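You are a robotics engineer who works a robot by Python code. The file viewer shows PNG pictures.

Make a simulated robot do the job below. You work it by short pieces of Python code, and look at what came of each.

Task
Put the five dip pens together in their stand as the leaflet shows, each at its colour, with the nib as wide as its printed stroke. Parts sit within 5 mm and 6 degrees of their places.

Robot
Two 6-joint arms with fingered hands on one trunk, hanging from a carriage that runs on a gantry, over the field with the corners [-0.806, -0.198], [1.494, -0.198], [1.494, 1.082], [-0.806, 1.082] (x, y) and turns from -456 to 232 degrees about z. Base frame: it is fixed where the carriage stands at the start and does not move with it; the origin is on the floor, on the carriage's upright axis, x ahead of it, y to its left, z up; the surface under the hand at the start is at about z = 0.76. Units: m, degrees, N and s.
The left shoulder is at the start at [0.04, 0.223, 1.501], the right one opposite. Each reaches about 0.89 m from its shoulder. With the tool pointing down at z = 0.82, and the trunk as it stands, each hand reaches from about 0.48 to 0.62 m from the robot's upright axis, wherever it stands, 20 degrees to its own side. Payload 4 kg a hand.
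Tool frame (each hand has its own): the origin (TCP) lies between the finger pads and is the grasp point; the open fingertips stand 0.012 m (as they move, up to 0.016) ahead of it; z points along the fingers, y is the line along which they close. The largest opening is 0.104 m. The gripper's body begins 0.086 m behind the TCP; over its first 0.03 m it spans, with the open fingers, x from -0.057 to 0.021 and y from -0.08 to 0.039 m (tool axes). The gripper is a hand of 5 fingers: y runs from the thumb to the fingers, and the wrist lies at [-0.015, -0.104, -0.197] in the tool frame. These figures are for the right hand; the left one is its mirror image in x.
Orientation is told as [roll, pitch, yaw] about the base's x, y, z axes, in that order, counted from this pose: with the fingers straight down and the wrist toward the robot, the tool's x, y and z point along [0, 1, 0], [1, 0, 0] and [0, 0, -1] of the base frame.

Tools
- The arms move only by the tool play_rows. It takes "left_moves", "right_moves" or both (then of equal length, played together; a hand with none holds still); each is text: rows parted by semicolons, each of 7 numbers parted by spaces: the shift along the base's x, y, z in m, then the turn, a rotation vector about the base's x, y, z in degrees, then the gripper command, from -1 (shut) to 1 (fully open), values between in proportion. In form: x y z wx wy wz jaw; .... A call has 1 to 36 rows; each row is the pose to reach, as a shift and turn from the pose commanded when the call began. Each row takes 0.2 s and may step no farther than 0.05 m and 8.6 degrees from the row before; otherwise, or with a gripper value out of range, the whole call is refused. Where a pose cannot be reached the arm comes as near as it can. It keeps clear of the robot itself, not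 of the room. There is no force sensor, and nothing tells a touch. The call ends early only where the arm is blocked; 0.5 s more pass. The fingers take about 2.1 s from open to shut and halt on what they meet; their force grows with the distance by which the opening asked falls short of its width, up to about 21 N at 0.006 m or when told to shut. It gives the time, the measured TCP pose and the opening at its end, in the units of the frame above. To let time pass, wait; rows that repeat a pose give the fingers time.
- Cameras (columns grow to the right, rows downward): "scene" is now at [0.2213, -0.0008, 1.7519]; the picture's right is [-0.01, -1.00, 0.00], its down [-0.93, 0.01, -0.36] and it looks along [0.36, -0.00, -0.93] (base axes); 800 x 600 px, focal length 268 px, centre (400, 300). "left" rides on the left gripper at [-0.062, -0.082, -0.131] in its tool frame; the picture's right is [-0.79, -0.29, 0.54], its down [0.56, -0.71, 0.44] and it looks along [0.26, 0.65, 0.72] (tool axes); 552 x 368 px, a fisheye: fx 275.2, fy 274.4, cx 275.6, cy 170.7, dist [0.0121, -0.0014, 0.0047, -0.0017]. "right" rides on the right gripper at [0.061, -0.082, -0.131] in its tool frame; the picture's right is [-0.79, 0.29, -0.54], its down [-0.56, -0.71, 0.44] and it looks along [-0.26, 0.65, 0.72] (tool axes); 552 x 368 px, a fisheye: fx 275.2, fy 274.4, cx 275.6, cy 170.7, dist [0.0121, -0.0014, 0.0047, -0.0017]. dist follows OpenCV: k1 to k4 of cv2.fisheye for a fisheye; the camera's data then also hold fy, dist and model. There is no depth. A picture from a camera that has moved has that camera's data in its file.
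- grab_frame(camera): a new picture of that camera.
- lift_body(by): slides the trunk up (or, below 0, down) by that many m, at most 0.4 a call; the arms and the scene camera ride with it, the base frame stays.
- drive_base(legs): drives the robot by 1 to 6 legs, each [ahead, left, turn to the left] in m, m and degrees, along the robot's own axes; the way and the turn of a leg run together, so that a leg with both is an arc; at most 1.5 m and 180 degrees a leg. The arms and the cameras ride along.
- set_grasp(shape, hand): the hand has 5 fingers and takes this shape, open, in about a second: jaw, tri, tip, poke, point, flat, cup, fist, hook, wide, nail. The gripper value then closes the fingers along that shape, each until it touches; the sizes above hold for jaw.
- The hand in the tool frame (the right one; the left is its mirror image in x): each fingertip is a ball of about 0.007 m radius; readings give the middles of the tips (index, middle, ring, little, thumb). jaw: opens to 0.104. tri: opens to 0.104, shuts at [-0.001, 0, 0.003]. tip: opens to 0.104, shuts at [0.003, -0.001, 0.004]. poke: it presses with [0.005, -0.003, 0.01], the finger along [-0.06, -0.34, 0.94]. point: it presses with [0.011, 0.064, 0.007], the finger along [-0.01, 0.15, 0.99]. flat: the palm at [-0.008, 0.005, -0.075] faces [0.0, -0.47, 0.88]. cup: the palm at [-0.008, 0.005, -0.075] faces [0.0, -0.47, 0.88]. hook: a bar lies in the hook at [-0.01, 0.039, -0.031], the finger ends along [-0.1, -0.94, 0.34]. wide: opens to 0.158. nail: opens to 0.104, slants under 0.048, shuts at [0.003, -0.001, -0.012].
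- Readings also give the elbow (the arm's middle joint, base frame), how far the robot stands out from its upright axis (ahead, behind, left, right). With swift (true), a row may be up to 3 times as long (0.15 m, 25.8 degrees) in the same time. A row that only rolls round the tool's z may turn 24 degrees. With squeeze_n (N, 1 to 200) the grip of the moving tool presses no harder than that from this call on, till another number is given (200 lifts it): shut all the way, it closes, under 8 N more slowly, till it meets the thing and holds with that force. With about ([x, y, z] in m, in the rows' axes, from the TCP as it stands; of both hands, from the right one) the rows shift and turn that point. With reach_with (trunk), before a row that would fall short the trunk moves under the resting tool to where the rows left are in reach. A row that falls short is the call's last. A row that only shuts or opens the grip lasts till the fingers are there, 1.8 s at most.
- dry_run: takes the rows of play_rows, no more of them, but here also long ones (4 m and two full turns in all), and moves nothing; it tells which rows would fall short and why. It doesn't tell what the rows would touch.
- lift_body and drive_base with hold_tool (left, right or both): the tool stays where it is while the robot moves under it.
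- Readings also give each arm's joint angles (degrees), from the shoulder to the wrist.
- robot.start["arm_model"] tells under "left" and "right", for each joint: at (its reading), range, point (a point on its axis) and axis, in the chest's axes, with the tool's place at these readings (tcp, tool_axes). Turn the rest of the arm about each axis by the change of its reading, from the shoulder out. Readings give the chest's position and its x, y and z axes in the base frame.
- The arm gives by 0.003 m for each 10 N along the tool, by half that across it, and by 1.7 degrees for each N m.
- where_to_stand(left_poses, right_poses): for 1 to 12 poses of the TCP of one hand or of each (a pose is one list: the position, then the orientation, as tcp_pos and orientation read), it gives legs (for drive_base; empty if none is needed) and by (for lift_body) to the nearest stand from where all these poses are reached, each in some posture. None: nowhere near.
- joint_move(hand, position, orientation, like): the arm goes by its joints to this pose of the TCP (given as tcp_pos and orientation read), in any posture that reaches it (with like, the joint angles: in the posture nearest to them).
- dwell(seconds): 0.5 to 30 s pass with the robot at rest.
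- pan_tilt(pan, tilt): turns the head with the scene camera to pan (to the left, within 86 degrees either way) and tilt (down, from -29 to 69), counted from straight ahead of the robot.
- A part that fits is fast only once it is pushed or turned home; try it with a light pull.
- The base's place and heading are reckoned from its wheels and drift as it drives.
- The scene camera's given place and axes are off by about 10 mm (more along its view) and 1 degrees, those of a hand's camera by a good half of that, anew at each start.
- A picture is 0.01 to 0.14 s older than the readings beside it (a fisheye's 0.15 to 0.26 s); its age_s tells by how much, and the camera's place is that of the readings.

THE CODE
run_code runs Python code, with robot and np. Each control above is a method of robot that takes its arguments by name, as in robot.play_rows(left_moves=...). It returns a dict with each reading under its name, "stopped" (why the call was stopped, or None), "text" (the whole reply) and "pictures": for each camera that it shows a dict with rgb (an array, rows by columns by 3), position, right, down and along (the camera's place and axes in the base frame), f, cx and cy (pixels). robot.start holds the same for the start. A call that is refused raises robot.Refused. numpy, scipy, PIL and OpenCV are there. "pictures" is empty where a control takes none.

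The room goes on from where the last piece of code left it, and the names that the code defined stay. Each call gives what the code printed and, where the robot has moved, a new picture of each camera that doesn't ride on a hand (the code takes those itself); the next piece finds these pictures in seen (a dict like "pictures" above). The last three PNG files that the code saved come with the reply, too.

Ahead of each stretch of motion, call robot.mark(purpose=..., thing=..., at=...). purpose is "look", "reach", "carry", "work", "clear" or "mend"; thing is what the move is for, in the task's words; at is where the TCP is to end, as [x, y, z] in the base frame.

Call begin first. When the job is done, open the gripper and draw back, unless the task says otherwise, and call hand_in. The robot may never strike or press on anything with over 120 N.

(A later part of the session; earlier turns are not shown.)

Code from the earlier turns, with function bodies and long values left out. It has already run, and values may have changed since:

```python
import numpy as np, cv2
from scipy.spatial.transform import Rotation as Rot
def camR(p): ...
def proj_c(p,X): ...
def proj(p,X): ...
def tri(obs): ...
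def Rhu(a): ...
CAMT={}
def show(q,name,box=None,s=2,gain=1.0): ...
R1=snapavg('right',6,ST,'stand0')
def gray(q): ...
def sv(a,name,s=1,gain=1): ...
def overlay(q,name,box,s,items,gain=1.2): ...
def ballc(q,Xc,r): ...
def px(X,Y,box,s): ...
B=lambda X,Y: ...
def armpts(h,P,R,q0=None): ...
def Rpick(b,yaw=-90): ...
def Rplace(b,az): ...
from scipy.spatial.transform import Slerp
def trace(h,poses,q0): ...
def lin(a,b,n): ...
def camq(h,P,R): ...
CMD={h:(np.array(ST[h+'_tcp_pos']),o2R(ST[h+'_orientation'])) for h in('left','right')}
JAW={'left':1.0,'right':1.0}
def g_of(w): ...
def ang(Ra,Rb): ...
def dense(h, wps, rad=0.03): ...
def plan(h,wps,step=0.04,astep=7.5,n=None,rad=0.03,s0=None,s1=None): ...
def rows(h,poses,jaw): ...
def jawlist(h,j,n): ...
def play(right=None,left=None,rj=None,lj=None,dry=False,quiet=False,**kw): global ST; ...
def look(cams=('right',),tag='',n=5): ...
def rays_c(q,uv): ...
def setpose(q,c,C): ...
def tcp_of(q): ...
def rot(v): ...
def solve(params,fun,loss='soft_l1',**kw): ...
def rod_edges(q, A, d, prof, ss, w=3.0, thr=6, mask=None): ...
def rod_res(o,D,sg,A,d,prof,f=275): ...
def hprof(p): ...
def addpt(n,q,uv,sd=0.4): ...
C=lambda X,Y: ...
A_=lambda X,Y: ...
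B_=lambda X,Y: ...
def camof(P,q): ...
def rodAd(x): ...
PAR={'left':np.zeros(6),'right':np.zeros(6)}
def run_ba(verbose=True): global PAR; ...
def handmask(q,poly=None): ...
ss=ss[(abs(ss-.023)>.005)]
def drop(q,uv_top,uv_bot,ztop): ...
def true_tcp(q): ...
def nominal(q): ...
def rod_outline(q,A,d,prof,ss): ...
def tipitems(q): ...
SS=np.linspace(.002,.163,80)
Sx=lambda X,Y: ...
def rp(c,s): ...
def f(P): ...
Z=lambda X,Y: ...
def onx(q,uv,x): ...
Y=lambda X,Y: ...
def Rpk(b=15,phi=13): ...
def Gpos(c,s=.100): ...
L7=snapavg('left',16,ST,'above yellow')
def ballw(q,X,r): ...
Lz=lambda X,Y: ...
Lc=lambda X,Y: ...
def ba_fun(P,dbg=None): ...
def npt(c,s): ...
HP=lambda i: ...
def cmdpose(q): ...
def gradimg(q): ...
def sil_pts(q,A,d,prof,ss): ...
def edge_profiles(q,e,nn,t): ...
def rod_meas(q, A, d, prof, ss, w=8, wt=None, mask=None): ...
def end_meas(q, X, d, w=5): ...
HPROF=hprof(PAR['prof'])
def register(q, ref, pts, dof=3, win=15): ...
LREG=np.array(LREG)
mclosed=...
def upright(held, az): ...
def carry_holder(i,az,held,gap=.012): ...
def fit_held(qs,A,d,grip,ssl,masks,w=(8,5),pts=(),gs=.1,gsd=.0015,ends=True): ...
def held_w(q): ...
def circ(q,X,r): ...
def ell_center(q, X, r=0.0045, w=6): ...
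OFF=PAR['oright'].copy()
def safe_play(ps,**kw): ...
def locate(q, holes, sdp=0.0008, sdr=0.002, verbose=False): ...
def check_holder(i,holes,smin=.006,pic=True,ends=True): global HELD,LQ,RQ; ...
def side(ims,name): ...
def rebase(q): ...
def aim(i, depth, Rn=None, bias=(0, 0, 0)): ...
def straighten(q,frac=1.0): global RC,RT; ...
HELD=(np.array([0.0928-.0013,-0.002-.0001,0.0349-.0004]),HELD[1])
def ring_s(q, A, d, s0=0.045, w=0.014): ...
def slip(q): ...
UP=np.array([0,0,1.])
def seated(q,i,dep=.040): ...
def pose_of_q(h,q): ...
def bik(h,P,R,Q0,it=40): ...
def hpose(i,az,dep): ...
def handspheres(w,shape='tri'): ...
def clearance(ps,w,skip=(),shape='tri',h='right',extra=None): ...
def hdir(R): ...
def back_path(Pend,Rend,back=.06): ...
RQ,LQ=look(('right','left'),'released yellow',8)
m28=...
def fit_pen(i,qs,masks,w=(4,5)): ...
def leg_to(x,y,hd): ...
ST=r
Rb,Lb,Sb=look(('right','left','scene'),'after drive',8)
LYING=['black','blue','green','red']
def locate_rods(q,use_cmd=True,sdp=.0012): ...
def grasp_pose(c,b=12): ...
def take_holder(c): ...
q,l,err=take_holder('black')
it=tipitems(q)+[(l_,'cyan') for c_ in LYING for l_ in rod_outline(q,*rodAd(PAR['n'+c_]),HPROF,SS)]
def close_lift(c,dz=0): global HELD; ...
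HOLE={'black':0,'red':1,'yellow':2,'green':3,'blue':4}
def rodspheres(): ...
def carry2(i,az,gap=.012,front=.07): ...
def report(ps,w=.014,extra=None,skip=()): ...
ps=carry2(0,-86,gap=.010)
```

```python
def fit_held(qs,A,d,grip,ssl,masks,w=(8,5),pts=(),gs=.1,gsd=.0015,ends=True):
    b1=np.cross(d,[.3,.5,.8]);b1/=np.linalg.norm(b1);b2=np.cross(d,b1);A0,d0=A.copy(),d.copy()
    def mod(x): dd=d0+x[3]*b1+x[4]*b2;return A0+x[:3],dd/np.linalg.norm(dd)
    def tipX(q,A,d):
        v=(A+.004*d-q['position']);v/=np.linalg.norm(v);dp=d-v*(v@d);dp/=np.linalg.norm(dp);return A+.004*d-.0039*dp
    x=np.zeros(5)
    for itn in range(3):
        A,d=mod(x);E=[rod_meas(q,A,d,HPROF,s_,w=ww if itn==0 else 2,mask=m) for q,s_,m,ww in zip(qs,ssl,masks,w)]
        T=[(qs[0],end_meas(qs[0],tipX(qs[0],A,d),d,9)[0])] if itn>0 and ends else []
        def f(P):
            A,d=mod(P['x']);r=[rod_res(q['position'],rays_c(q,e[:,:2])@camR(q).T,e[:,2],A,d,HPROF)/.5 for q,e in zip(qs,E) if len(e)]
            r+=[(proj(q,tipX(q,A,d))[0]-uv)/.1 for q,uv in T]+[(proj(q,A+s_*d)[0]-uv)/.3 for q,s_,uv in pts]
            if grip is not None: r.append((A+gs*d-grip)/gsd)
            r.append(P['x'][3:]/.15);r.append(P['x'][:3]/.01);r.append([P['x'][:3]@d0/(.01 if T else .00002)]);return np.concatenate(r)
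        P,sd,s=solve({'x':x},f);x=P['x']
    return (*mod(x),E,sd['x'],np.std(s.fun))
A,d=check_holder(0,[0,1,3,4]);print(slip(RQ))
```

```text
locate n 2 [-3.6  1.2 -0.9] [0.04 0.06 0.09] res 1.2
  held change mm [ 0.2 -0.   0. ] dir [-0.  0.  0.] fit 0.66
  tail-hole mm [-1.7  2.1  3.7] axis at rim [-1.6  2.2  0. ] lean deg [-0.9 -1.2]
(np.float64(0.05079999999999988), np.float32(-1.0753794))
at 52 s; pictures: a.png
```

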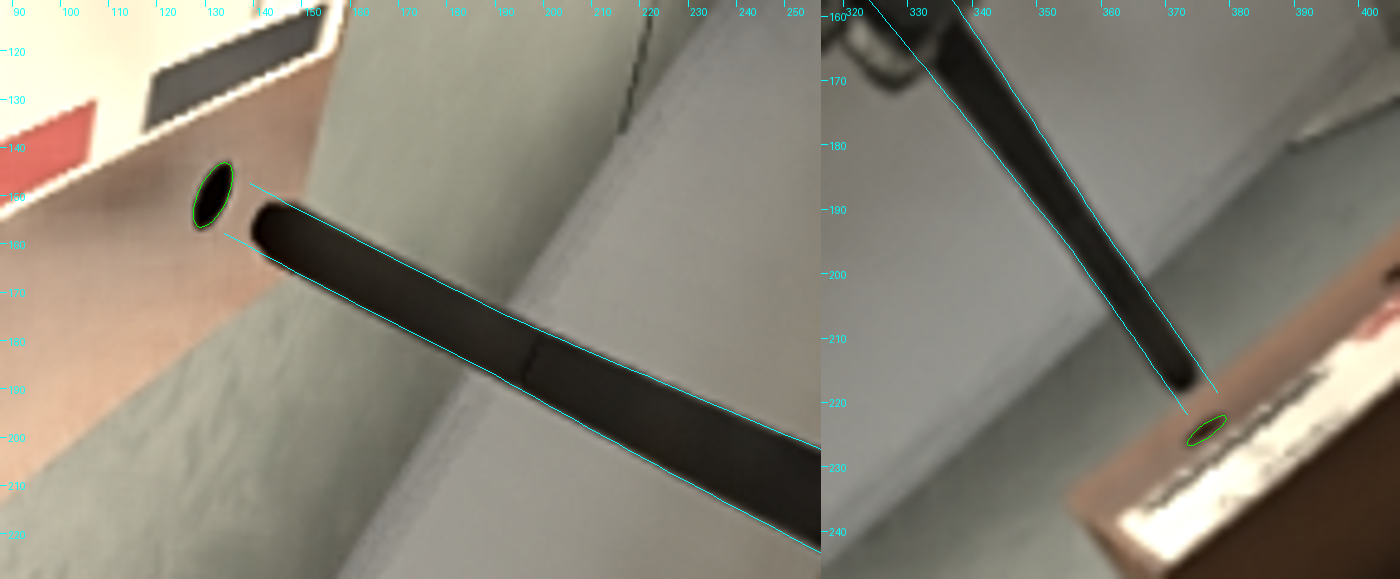

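```python
def ring_fix():
    global HELD
    s_,v=slip(RQ);HELD=(HELD[0]+(s_-.0448)*HELD[1],HELD[1]);A,d=held_w(RQ);print('  ring shift',round((s_-.0448)*1000,1),round(float(v),2));return A,d
A,d=ring_fix();A,d=check_holder(0,[0,1,3,4],ends=False,pic=False);A,d=ring_fix();print((A-HP(0))*1000)
rebase(RQ);straighten(RQ)
safe_play([aim(0,z) for z in(-.006,-.003,0.001,.007,.016,.026,.034,.038)])
def view_in(i,holes):
    global RQ,LQ
    RQ,LQ=look(('right','left'),'holder in',6);locate(RQ,holes,sdp=.002);register(LQ,L7,LREG);A,d=held_w(RQ);print('  tail by hand',((A-HP(i))*1000).round(1),ST['right_fingertips'])
    c=proj(LQ,HP(i)+[0,0,.05])[0].astype(int)
    it=lambda q:[(l,'cyan') for l in rod_outline(q,A,d,HPROF,SS[SS>.03])]+[(circ(q,A+.0448*d,.004),'red'),(circ(q,HP(i),.005),'lime')]
    side([overlay(RQ,None,(160,140,310,260),5.5,it(RQ),2.2),overlay(LQ,None,(c[0]-45,c[1]-55,c[0]+45,c[1]+55),6,it(LQ),1.6)],'a.png')
view_in(0,[1,3,4])
```

```text
ring shift 6.0 -1.08
  locate n 2 [-3.6  1.2 -0.9] [0.04 0.06 0.09] res 1.2
  held change mm [-0.1  0.1  0.2] dir [ 0.1 -0.1 -0.2] fit 0.59
  tail-hole mm [-1.7  1.8  9.7] axis at rim [-1.5  2.   0. ] lean deg [-1.  -0.9]
  ring shift -0.0 -1.08
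[-1.6949  1.8088  9.7268]
right n 8 t 53.7 pos [0.5676, -0.2318, 0.8693] err mm [ 1.7 -1.   1.4] deg [ 0.09  0.02 -0.27] w 0.0017 q [26.5, 1.0, 0.0, 58.9, 68.0, -20.6, -151.9] chest [0.4884, 0.5281, 1.3415]
  locate n 1 [-0.6 -0.4  0.7] [-0.  0.  0.] res 0.0
  tail by hand [ -0.8  -0.6 -37.3] [[0.0066, 0.0045, 0.0036], [-0.0095, 0.0031, 0.0005], [-0.0262, -0.0046, -0.0658], [-0.0431, -0.0068, -0.0716], [-0.0017, -0.0028, 0.001]]
at 54 s; pictures: scene, a.png
```

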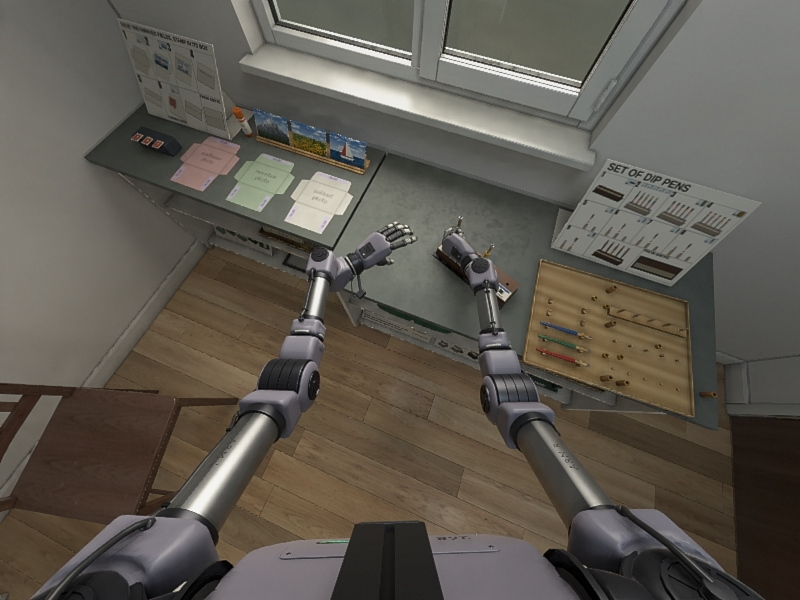

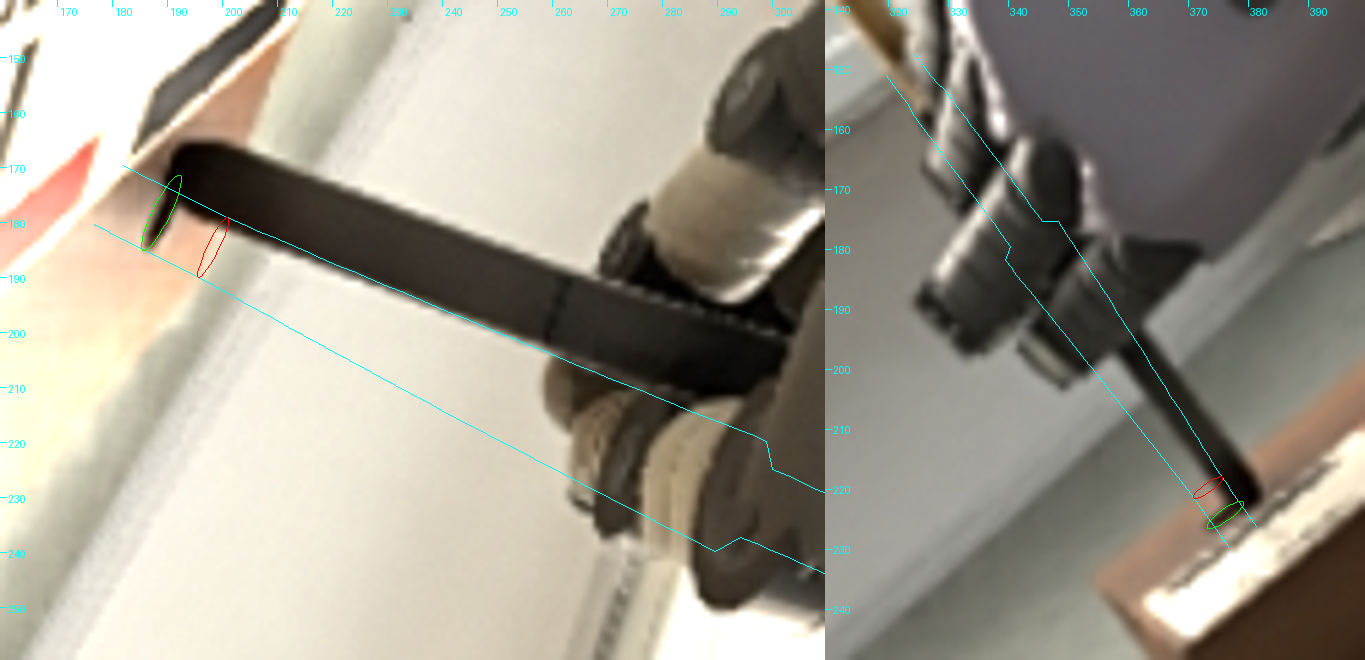

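```python
RQ,LQ,SQ=look(('right','left','scene'),'missed',12);locate(RQ,[1,3,4],sdp=.002);register(LQ,L7,LREG)
Xt,e=tri([(RQ,*px(200,175,(160,140),5.5)),(LQ,*px(1243-825,492,(310,139),6))]);print(Xt,e,(Xt-HP(0))*1000)
Xr,e=tri([(RQ,*px(560,313,(160,140),5.5)),(LQ,*px(1135-825,345,(310,139),6))]);print(Xr,e)
print(proj(LQ,HP(0)+[0,0,.05])[0].astype(int)-[45,55])
show(RQ,'a.png',s=2.5,gain=1.5)
overlay(LQ,'b.png',(270,70,420,250),7,[],1.8)
overlay(SQ,'c.png',(425,200,515,300),12,[],1.5)
```

```text
locate n 1 [-0.6 -0.4  0.7] [-0.  0.  0.] res 0.0
[ 0.564  -0.2211  0.811 ] [array([0.4, 0.2]), array([0.1, 0.1])] [-0.5027 10.9183  4.2795]
[ 0.5667 -0.2183  0.8536] [array([-0.5, -0.4]), array([-0.1, -0.3])]
[310 139]
at 54 s; pictures: a.png, b.png, c.png
```

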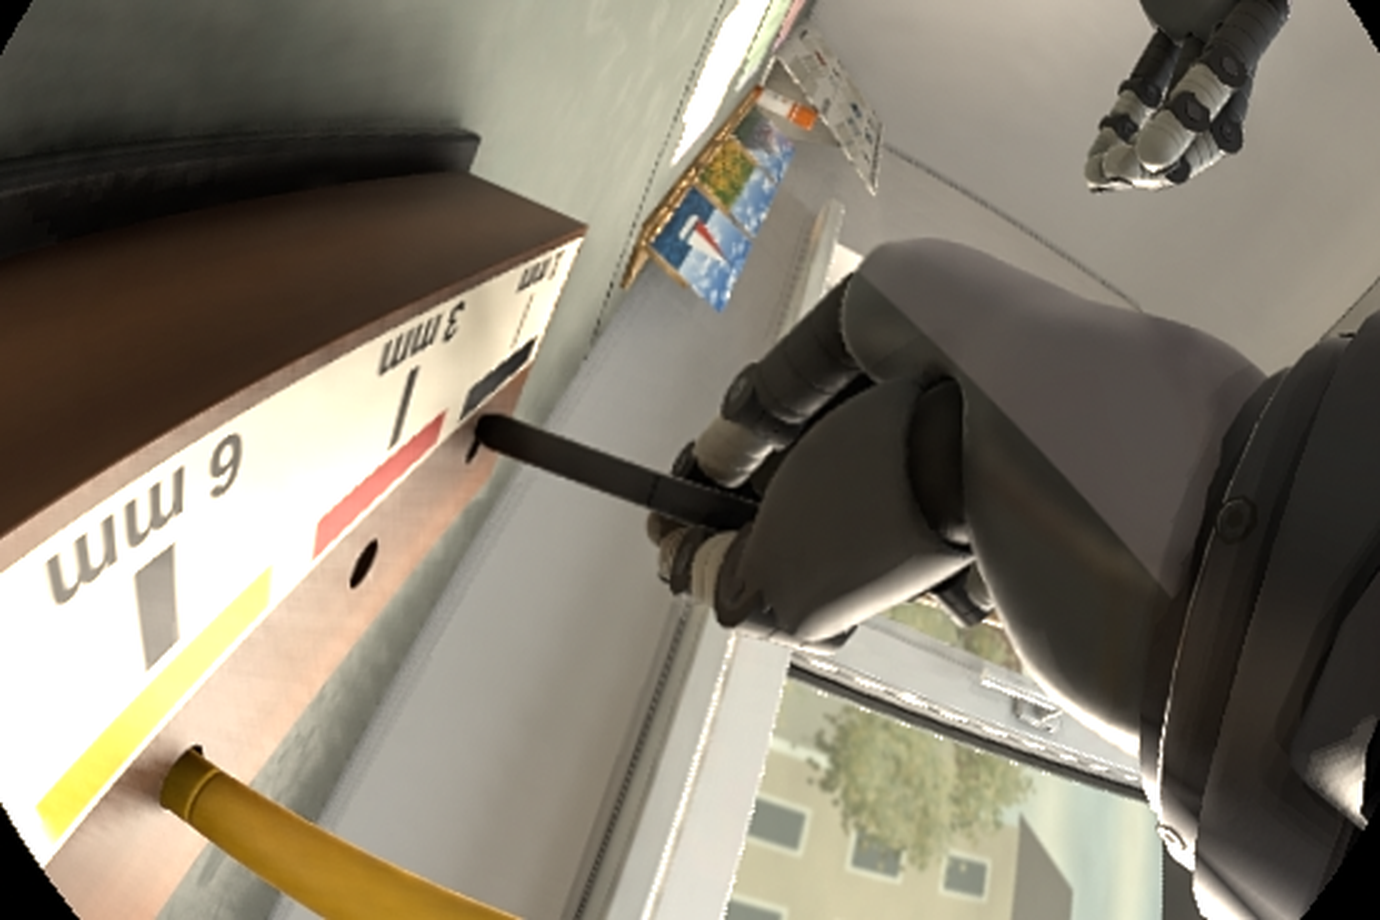

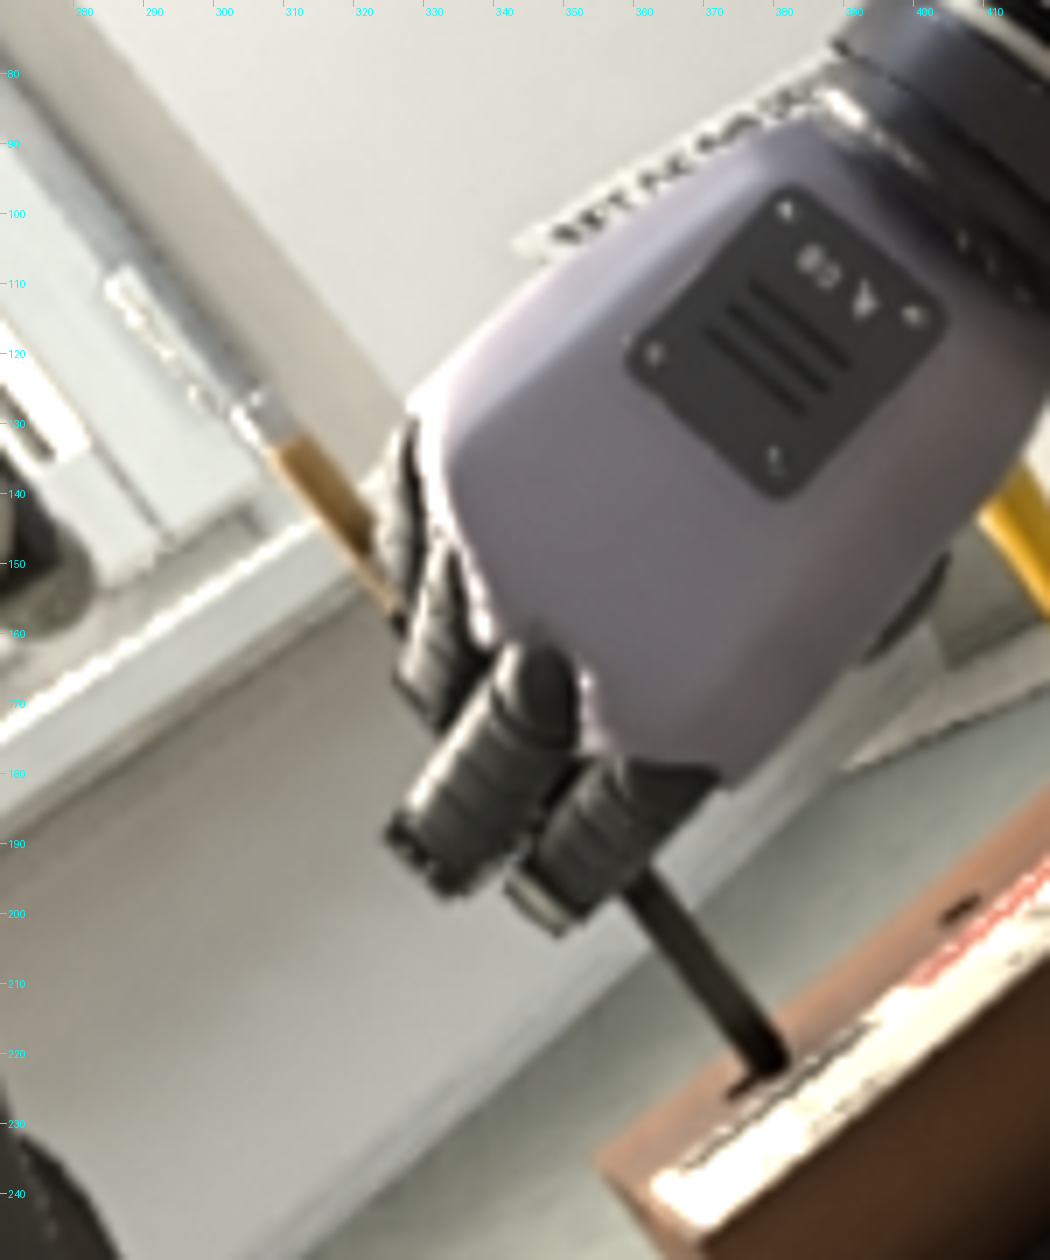

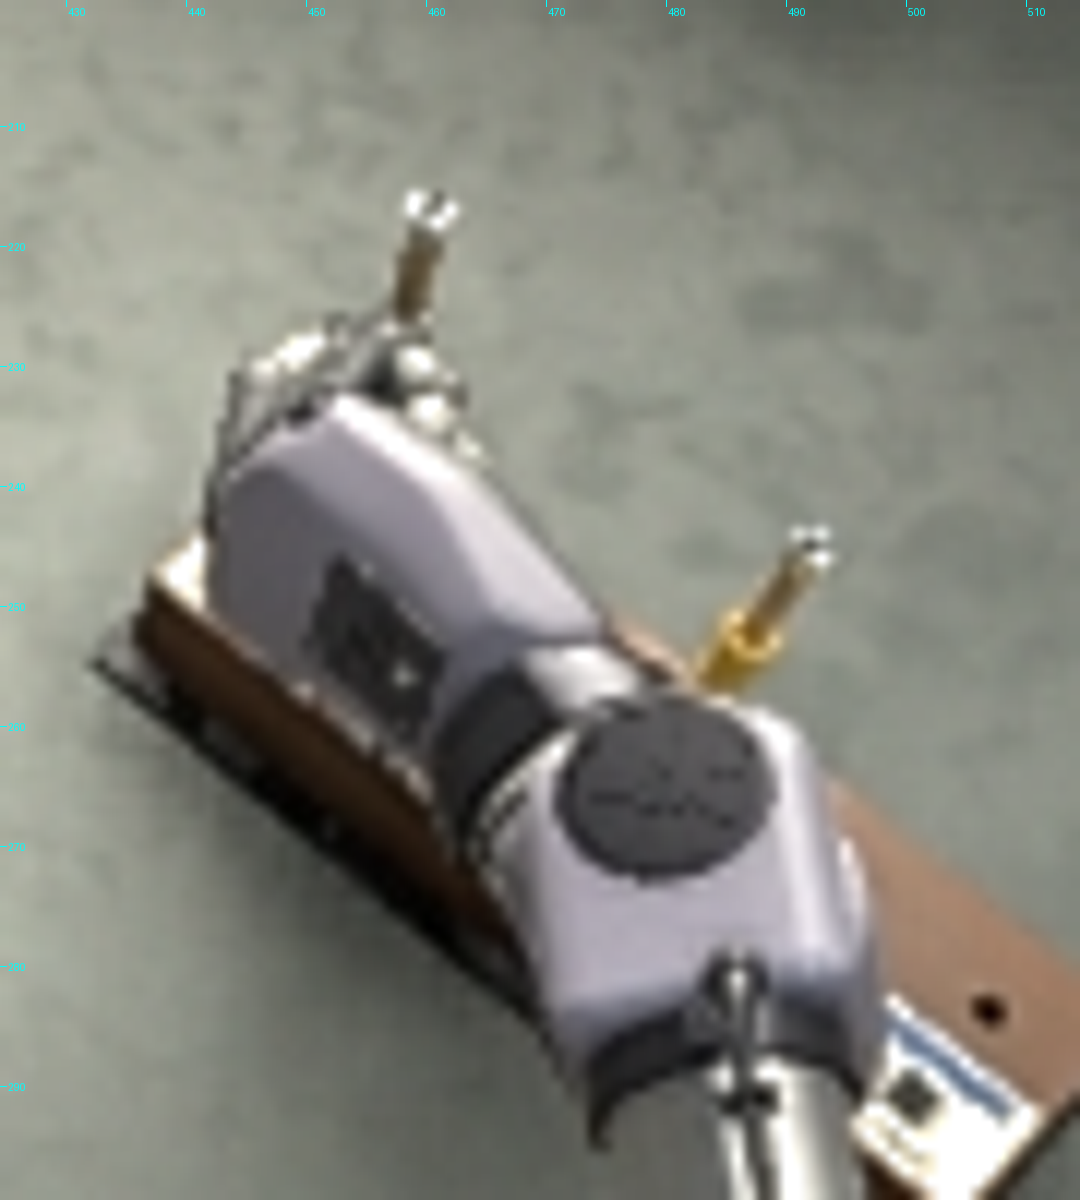

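```python
d=Xr-Xt;d/=np.linalg.norm(d);A=Xt-.004*d
mc2=handmask(R1,[(262,178),(290,130),(345,90),(552,60),(552,368),(455,368),(450,300),(400,250),(362,250),(335,272),(280,262),(252,245),(254,205),(266,200)])
A,d,E,sd,rs=fit_held([RQ,LQ],A,d,None,[np.arange(.006,.043,.001),np.r_[np.arange(.006,.04,.002),np.arange(.132,.152,.002)]],[None,None],w=(3,4),ends=False,pts=[(LQ,.163,px(243,408,(270,70),7))])
P,R=RQ['T'];print((A-HP(0))*1000,np.degrees(d[:2]),rs);HELD=(R.T@(A-P),R.T@d)
for s in(0,.05,.06,.07,.08,.09,.1,.11,.12,.16): print(s,((HELD[0]+s*HELD[1])*1000).round(1))
side([overlay(RQ,None,(170,140,330,270),5,[(l,'cyan') for l in rod_outline(RQ,A,d,HPROF,SS)]+tipitems(RQ),3),overlay(LQ,None,(290,110,400,240),5,[(l,'cyan') for l in rod_outline(LQ,A,d,HPROF,SS)],1.6)],'a.png')
```

```text
[-0.9239 10.6602  0.305 ] [4.5247 3.6585] 1.5172344619073581
0 [62.1  0.4  6.6]
0.05 [14.7  3.7 -8.9]
0.06 [  5.2   4.3 -12. ]
0.07 [ -4.3   5.  -15.1]
0.08 [-13.7   5.7 -18.1]
0.09 [-23.2   6.3 -21.2]
0.1 [-32.7   7.  -24.3]
0.11 [-42.2   7.6 -27.4]
0.12 [-51.7   8.3 -30.5]
0.16 [-89.6  10.9 -42.9]
at 54 s; pictures: a.png
```

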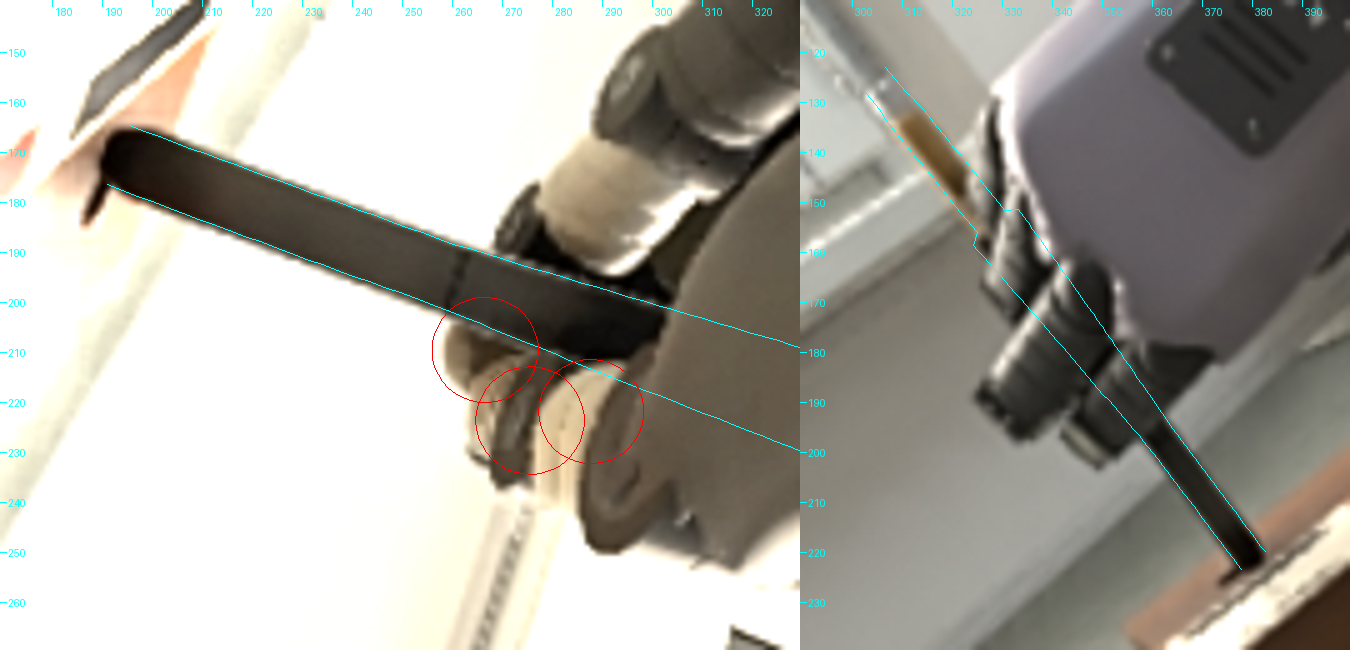

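```python
rebase(RQ);P0,Rc=CMD['right']
robot.mark(purpose="mend",thing="black pen holder",at=list(P0+[0,0,.004]))
safe_play([(P0+[0,0,z],Rc) for z in(.002,.004)])
def check_caged():
    global RQ,LQ,HELD
    RQ,LQ=look(('right','left'),'caged',10);locate(RQ,[1,3,4],sdp=.0015);register(LQ,L7,LREG);A,d=held_w(RQ)
    A,d,E,sd,rs=fit_held([RQ,LQ],A,d,None,[np.arange(.006,.043,.001),np.r_[np.arange(.006,.04,.002),np.arange(.132,.152,.002)]],[None,None],w=(5,3),ends=False)
    s_,v=ring_s(RQ,A,d,w=.007);A=A+(s_-.0448)*d;P,R=RQ['T'];new=(R.T@(A-P),R.T@d)
    print('  held change',((new[0]-HELD[0])*1000).round(1),np.degrees(new[1]-HELD[1]).round(1),'ring',round(float(v),2),'tail-hole',((A-HP(0))*1000).round(1),'lean',np.degrees(d[:2]).round(1),ST['right_fingertips']);HELD=new
    it=lambda q:[(l,'cyan') for l in rod_outline(q,A,d,HPROF,SS)]+[(circ(q,HP(0),.005),'lime')]
    side([overlay(RQ,None,(160,140,310,260),5.5,it(RQ),1.8),overlay(LQ,None,(290,110,400,240),5.2,it(LQ),1.6)],'a.png')
check_caged()
```

```text
right n 2 t 54.4 pos [0.567, -0.2323, 0.872] err mm [ 1.6 -1.  -0.6] deg [ 0.09  0.02 -0.27] w 0.0015 q [26.0, 1.0, 0.0, 60.2, 65.9, -21.0, -149.7] chest [0.4884, 0.5282, 1.3415]
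  locate n 1 [-0.7  0.4 -3.4] [-0.   -0.01 -0.  ] res 0.1
  held change [ 0.1 -0.2 -4.3] [-0.9 -0.3  3. ] ring -0.97 tail-hole [-2.  15.3  1.9] lean [4.5 0.5] [[0.0066, 0.0045, 0.0036], [-0.0095, 0.0031, 0.0005], [-0.0262, -0.0046, -0.0658], [-0.0431, -0.0068, -0.0716], [-0.0001, -0.0023, 0.0009]]
at 54 s; pictures: scene, a.png
```

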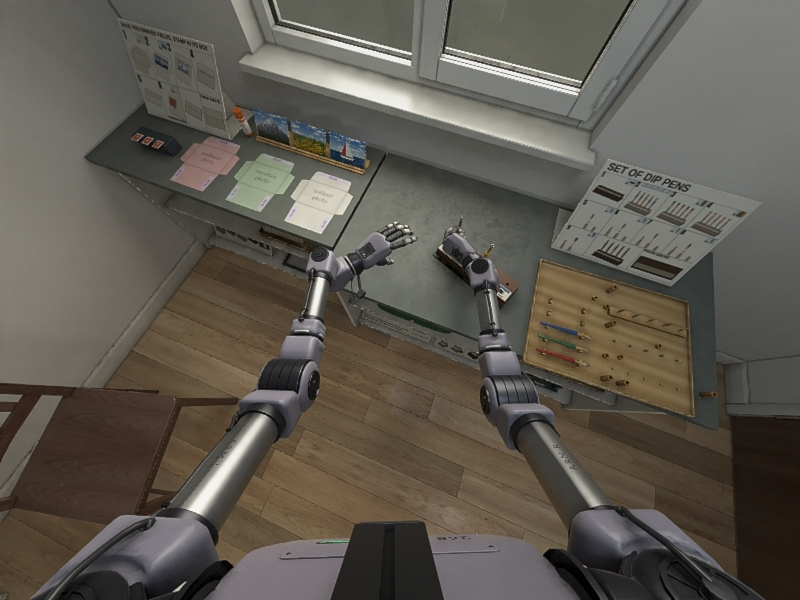

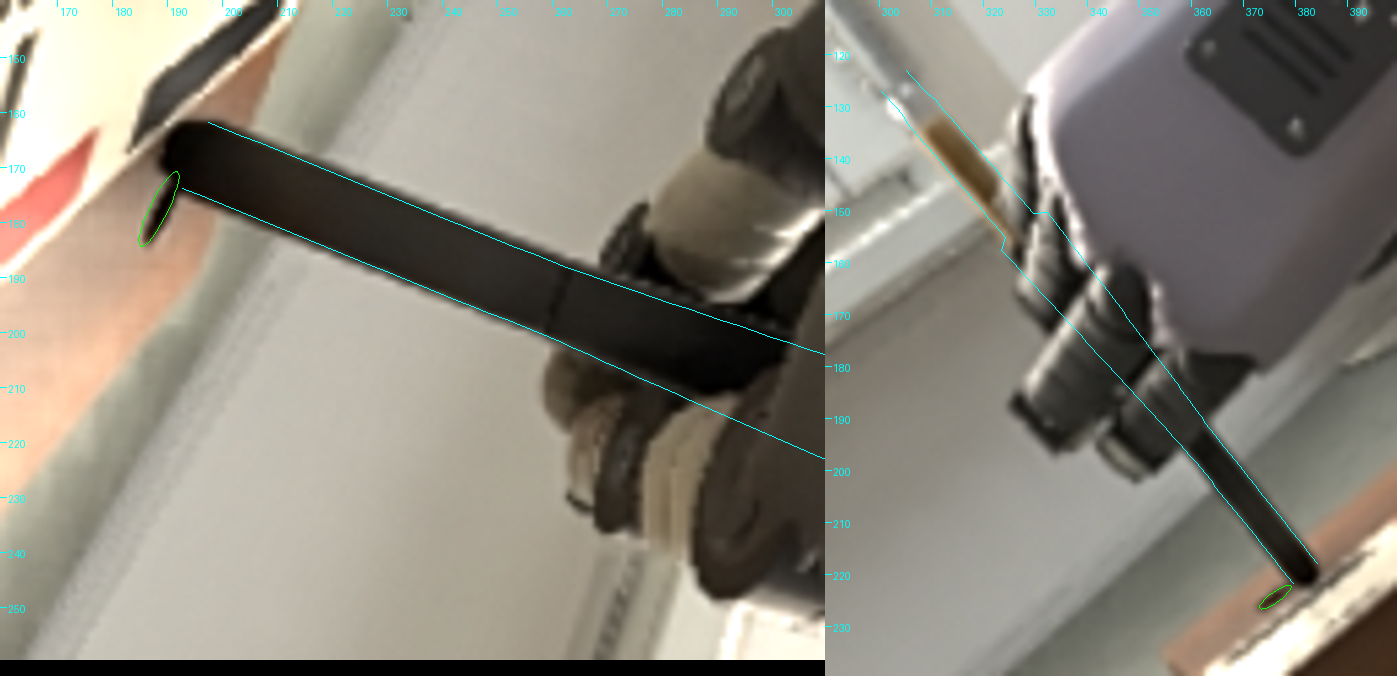

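```python
rebase(RQ);straighten(RQ);P0,Rc=CMD['right']
ps=plan('right',[(P0+[0,0,.005],Rc),aim(0,-.008),aim(0,-.004)],step=.006,astep=2,rad=.004);print(len(ps));report(ps,w=.004)
safe_play(ps);check_caged()
```

```text
6
n 6 pens 28.0 left hand 84 margin 9.0 sv 2.4 maxdq 6.0 end [  30.    4.   53.   85.  -22. -163.]
right n 6 t 56.0 pos [0.5647, -0.249, 0.876] err mm [ 2.7 -2.4  4.9] deg [ 0.09  0.02 -0.06] w 0.001 q [30.0, 4.0, 0.0, 53.6, 83.4, -22.3, -161.2] chest [0.4884, 0.528, 1.3415]
  locate n 1 [-0.2 -0.9  3.3] [0.   0.01 0.  ] res 0.1
  held change [-3.9 -5.  -7.3] [-1.7 -1.7  8.5] ring -0.72 tail-hole [-6.   4.8 12.6] lean [-1.1 -8.8] [[0.0066, 0.0045, 0.0036], [-0.0098, 0.0024, 0.0019], [-0.0262, -0.0046, -0.0658], [-0.0431, -0.0068, -0.0716], [-0.0001, -0.0023, 0.0009]]
at 56 s; pictures: scene, a.png
```

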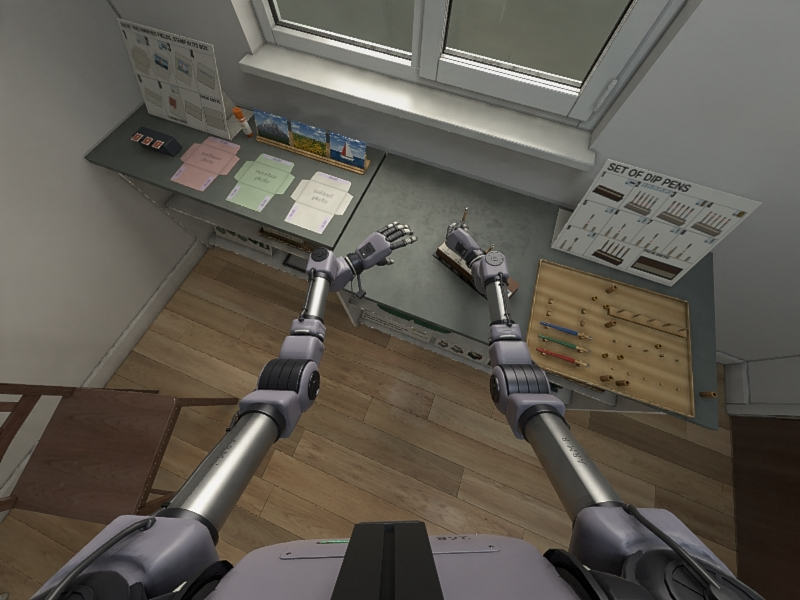

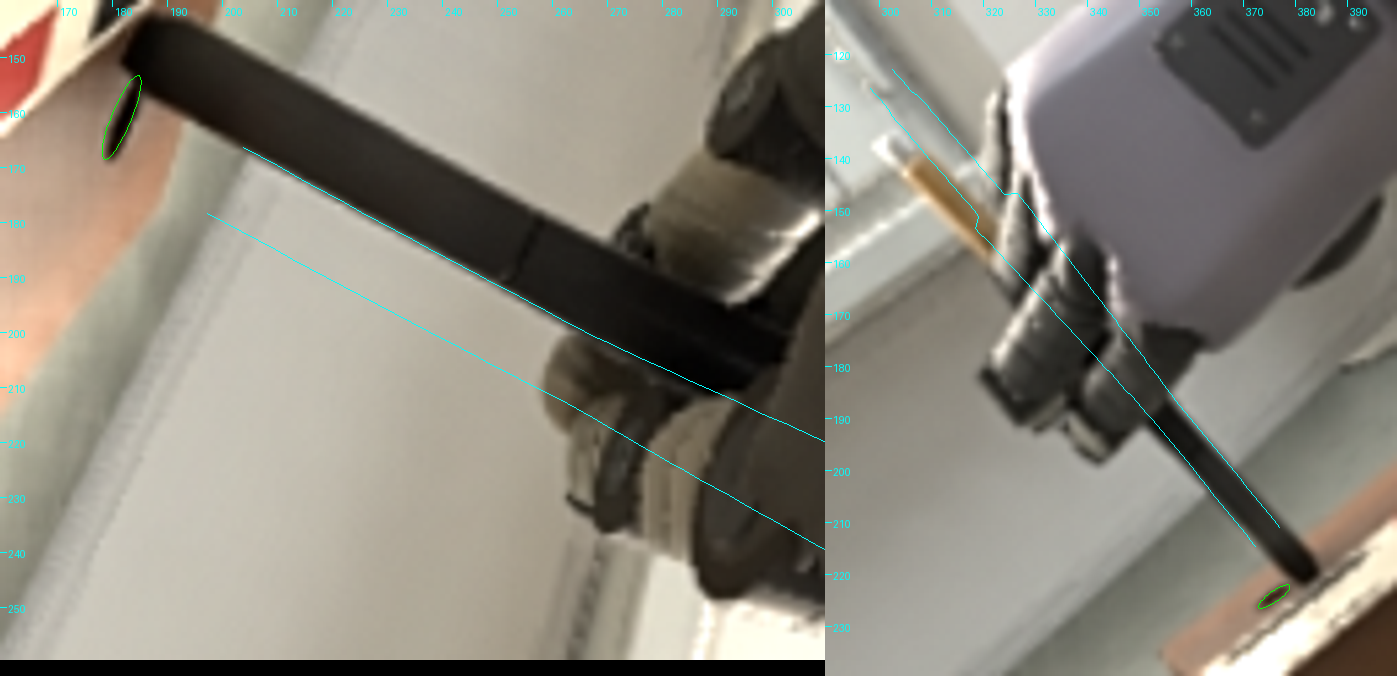

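```python
def fit_loose(tail_guess,top_uvL=None,cage=np.array([0,.003,-.012])):
    global HELD
    P,R=RQ['T'];d=P+R@cage-tail_guess;d/=np.linalg.norm(d);A=tail_guess.copy()
    A,d,E,sd,rs=fit_held([RQ,LQ],A,d,None,[np.arange(.006,.05,.001),np.r_[np.arange(.006,.05,.002),np.arange(.135,.152,.002)]],[None,None],w=(6,4),ends=False)
    s_,v=ring_s(RQ,A,d,w=.007);A=A+(s_-.0448)*d;HELD=(R.T@(A-P),R.T@d);s0=-HELD[0][0]/HELD[1][0]
    print('  tail-hole',((A-HP(0))*1000).round(1),'lean',np.degrees(d[:2]).round(1),'at fingers s',s0.round(3),((HELD[0]+s0*HELD[1])*1000).round(1),'beta',np.degrees(np.arctan2(-HELD[1][2],-HELD[1][0])).round(1),'side',np.degrees(HELD[1][1]).round(1),'fit',round(rs,2),ST['right_fingertips'])
    it=lambda q:[(l,'cyan') for l in rod_outline(q,A,d,HPROF,SS)]+[(circ(q,HP(0),.005),'lime')]
    side([overlay(RQ,None,(125,125,315,265),4.4,it(RQ),1.8),overlay(LQ,None,(285,110,400,240),4.8,it(LQ),1.6)],'a.png');return A,d
A,d=fit_loose(HP(0)+[-.002,.015,0])
for b in(4,8,12):
  for az in(-80,-86,-92):
    h_=(np.array([np.cos(np.radians(b)),0,np.sin(np.radians(b))])*.1,-np.array([np.cos(np.radians(b)),0,np.sin(np.radians(b))]));Re=upright(h_,az)
    T=trace('right',lin(CMD['right'],(HP(0)+[0,0,.11],Re),6)+lin((HP(0)+[0,0,.11],Re),(HP(0)+[0,0,.075],Re),4),ST['right_joint angles']);print(b,az,T[[5,-1]].round(0).tolist())
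```

```text
tail-hole [-2.7 15.7  2. ] lean [  1.6 -11.4] at fingers s 0.072 [  0.    3.9 -16.6] beta 3.3 side 4.3 fit 1.16 [[0.0066, 0.0045, 0.0036], [-0.0098, 0.0024, 0.0019], [-0.0262, -0.0046, -0.0658], [-0.0431, -0.0068, -0.0716], [-0.0001, -0.0023, 0.0009]]
4 -80 [[24.0, 6.0, 65.0, 90.0, -27.0, -172.0, 4.0, -4.0, 3.0, -1.0], [28.0, 7.0, 53.0, 106.0, -29.0, -172.0, 66.0, -66.0, 3.0, -1.0]]
4 -86 [[23.0, 3.0, 67.0, 83.0, -20.0, -168.0, 0.0, 4.0, 2.0, -1.0], [26.0, 5.0, 56.0, 105.0, -21.0, -172.0, 65.0, -65.0, 2.0, -1.0]]
4 -92 [[22.0, -0.0, 68.0, 74.0, -13.0, -162.0, 0.0, 10.0, 2.0, -1.0], [25.0, 3.0, 58.0, 105.0, -14.0, -172.0, 70.0, -70.0, 1.0, -1.0]]
8 -80 [[24.0, 5.0, 67.0, 77.0, -27.0, -159.0, 0.0, 13.0, 3.0, -1.0], [27.0, 6.0, 57.0, 94.0, -28.0, -172.0, 16.0, -16.0, 3.0, -1.0]]
8 -86 [[23.0, 1.0, 69.0, 68.0, -21.0, -152.0, 0.0, 20.0, 3.0, -1.0], [25.0, 4.0, 59.0, 89.0, -20.0, -172.0, 2.0, -2.0, 2.0, -1.0]]
8 -92 [[23.0, -2.0, 69.0, 55.0, -14.0, -142.0, 0.0, 15.0, 3.0, -1.0], [25.0, 1.0, 61.0, 82.0, -13.0, -168.0, 0.0, 4.0, 2.0, -1.0]]
12 -80 [[24.0, 4.0, 69.0, 67.0, -29.0, -148.0, 0.0, 24.0, 4.0, -1.0], [27.0, 5.0, 60.0, 81.0, -28.0, -162.0, 0.0, 10.0, 3.0, -1.0]]
12 -86 [[23.0, 0.0, 70.0, 56.0, -23.0, -140.0, 0.0, 20.0, 4.0, -1.0], [25.0, 2.0, 62.0, 72.0, -21.0, -155.0, 0.0, 17.0, 3.0, -1.0]]
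12 -92 [[23.0, -3.0, 69.0, 42.0, -16.0, -129.0, 0.0, 14.0, 3.0, -1.0], [25.0, -1.0, 62.0, 61.0, -14.0, -146.0, 0.0, 18.0, 2.0, -1.0]]
at 56 s; pictures: a.png
```

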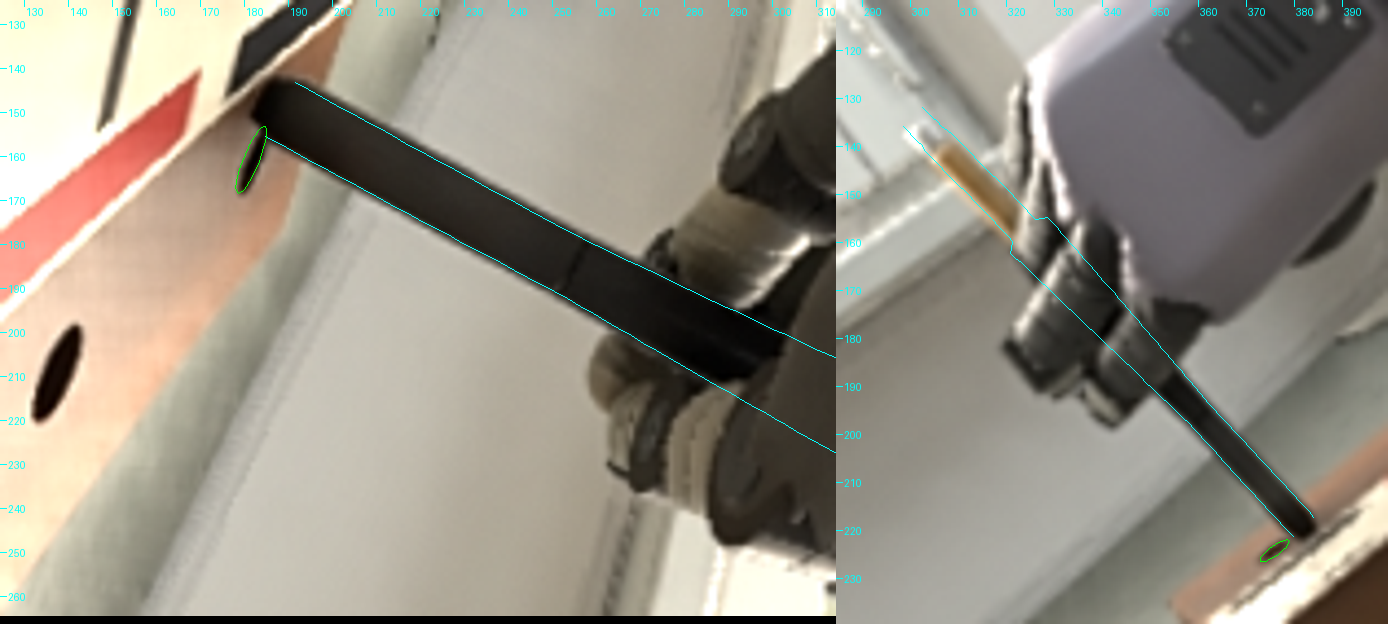

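```python
TL=A.copy();TL[2]=HP(0)[2]
def hand_for(lean,beta,az,point,s=.099):
    a=np.radians(az);f=np.array([np.cos(a),np.sin(a),0]);d=np.cos(np.radians(lean))*UP+np.sin(np.radians(lean))*f
    b=np.radians(beta);h_=(None,-np.array([np.cos(b),0,np.sin(b)]));R=upright(h_,az);return TL+s*d-R@np.array(point)-OFF,R
rebase(RQ)
tgt=hand_for(6,16,-88,(0,.004,-.018));ps=plan('right',[tgt],step=.007,astep=2);report(ps,w=.004);print(tgt[0]-CMD['right'][0])
safe_play(ps)
RQ,LQ=look(('right','left'),'caged',8);locate(RQ,[1,3,4],sdp=.0015);register(LQ,L7,LREG);A,d=fit_loose(TL,cage=np.array([0,.004,-.018]))
```

```text
n 6 pens 28.0 left hand 87 margin 14.0 sv 2.5 maxdq 8.0 end [  26.    0.   64.   53.  -22. -134.]
[-0.0025  0.0027  0.0256]
right n 6 t 57.7 pos [0.563, -0.2451, 0.8997] err mm [ 3.7 -0.4 -0.3] deg [ 0.01 -0.2  -0.  ] w 0.001 q [26.6, 0.3, 0.0, 63.5, 53.4, -21.6, -135.2] chest [0.4885, 0.5281, 1.3415]
  locate n 1 [-0.7  0.8 -2.2] [ 0. -0. -0.] res 0.1
  tail-hole [-2.8 16.2  1.5] lean [-0.1 -4.9] at fingers s 0.096 [  0.    4.1 -20.1] beta 11.1 side -0.1 fit 0.9 [[0.0066, 0.0045, 0.0036], [-0.0097, 0.0018, 0.0008], [-0.0262, -0.0046, -0.0658], [-0.0431, -0.0068, -0.0716], [-0.0001, -0.0023, 0.0009]]
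at 58 s; pictures: scene, a.png
```

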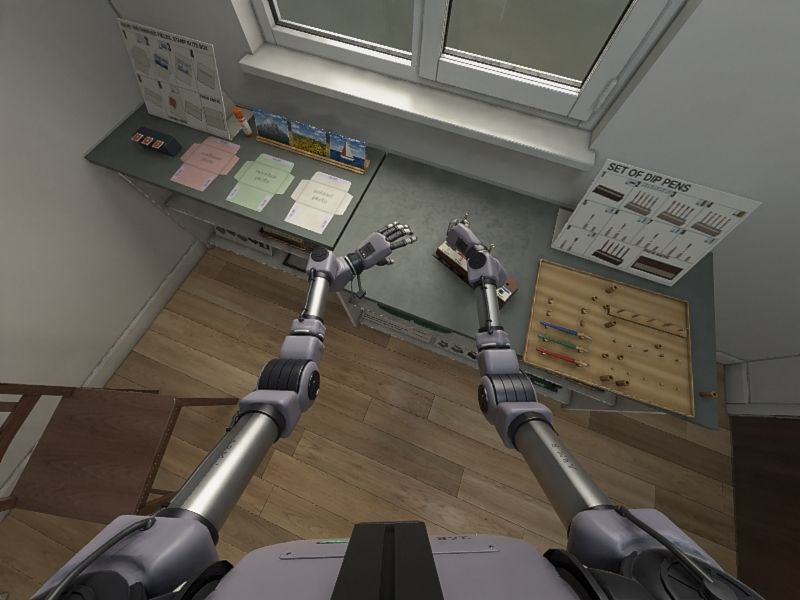

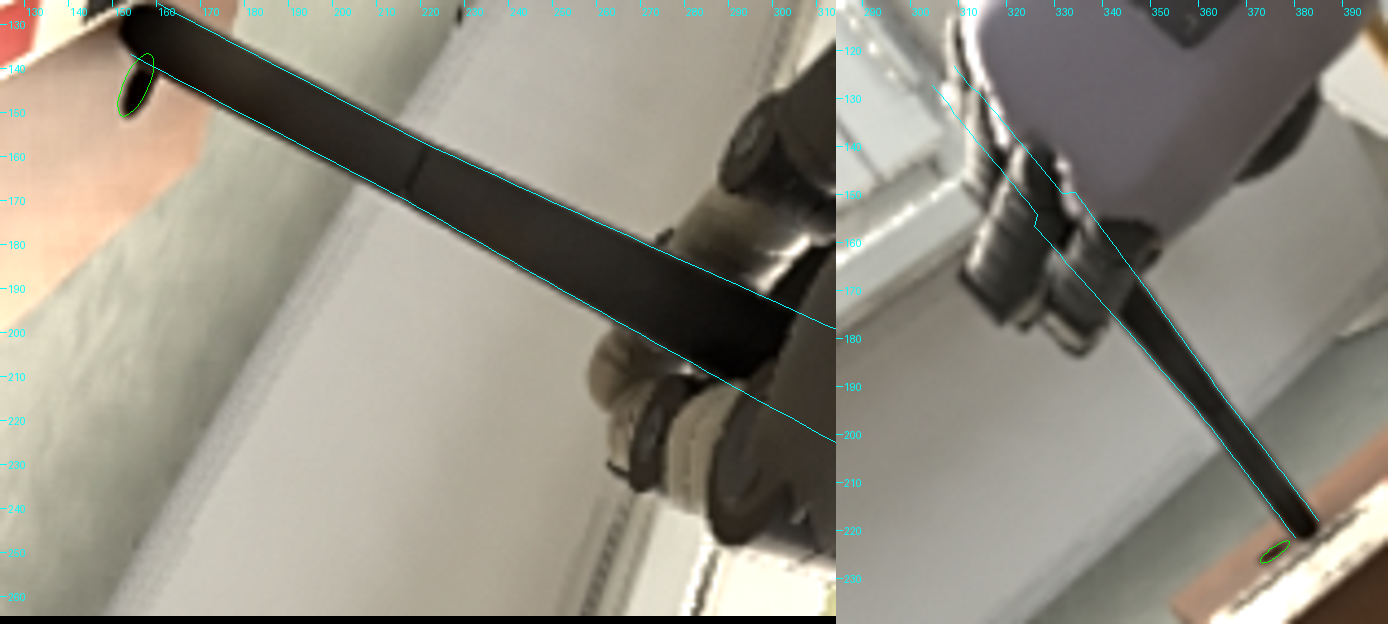

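```python
play([CMD['right']],rj=g_of(.009))
RQ,LQ=look(('right','left'),'caged',8);locate(RQ,[1,3,4],sdp=.0015);register(LQ,L7,LREG);A,d=fit_loose(TL,cage=np.array([0,.001,-.007]))
```

```text
right n 1 t 58.7 pos [0.5631, -0.2452, 0.8999] err mm [ 3.8 -0.5 -0.1] deg [ 0.01 -0.2  -0.  ] w 0.0097 q [26.6, 0.3, 0.0, 63.5, 53.4, -21.6, -135.2] chest [0.4885, 0.5281, 1.3415]
  locate n 1 [-0.3  0.6 -1.4] [ 0. -0. -0.] res 0.1
  tail-hole [-1.8 15.   2.3] lean [ -2.6 -12.5] at fingers s 0.094 [ 0.   0.2 -6.1] beta 3.4 side -2.8 fit 1.0 [[0.0072, 0.0121, 0.0038], [-0.01, 0.0115, 0.0038], [-0.0254, -0.0072, -0.0562], [-0.0423, -0.0093, -0.0615], [0.0002, -0.0135, 0.0025]]
at 59 s; pictures: scene, a.png
```

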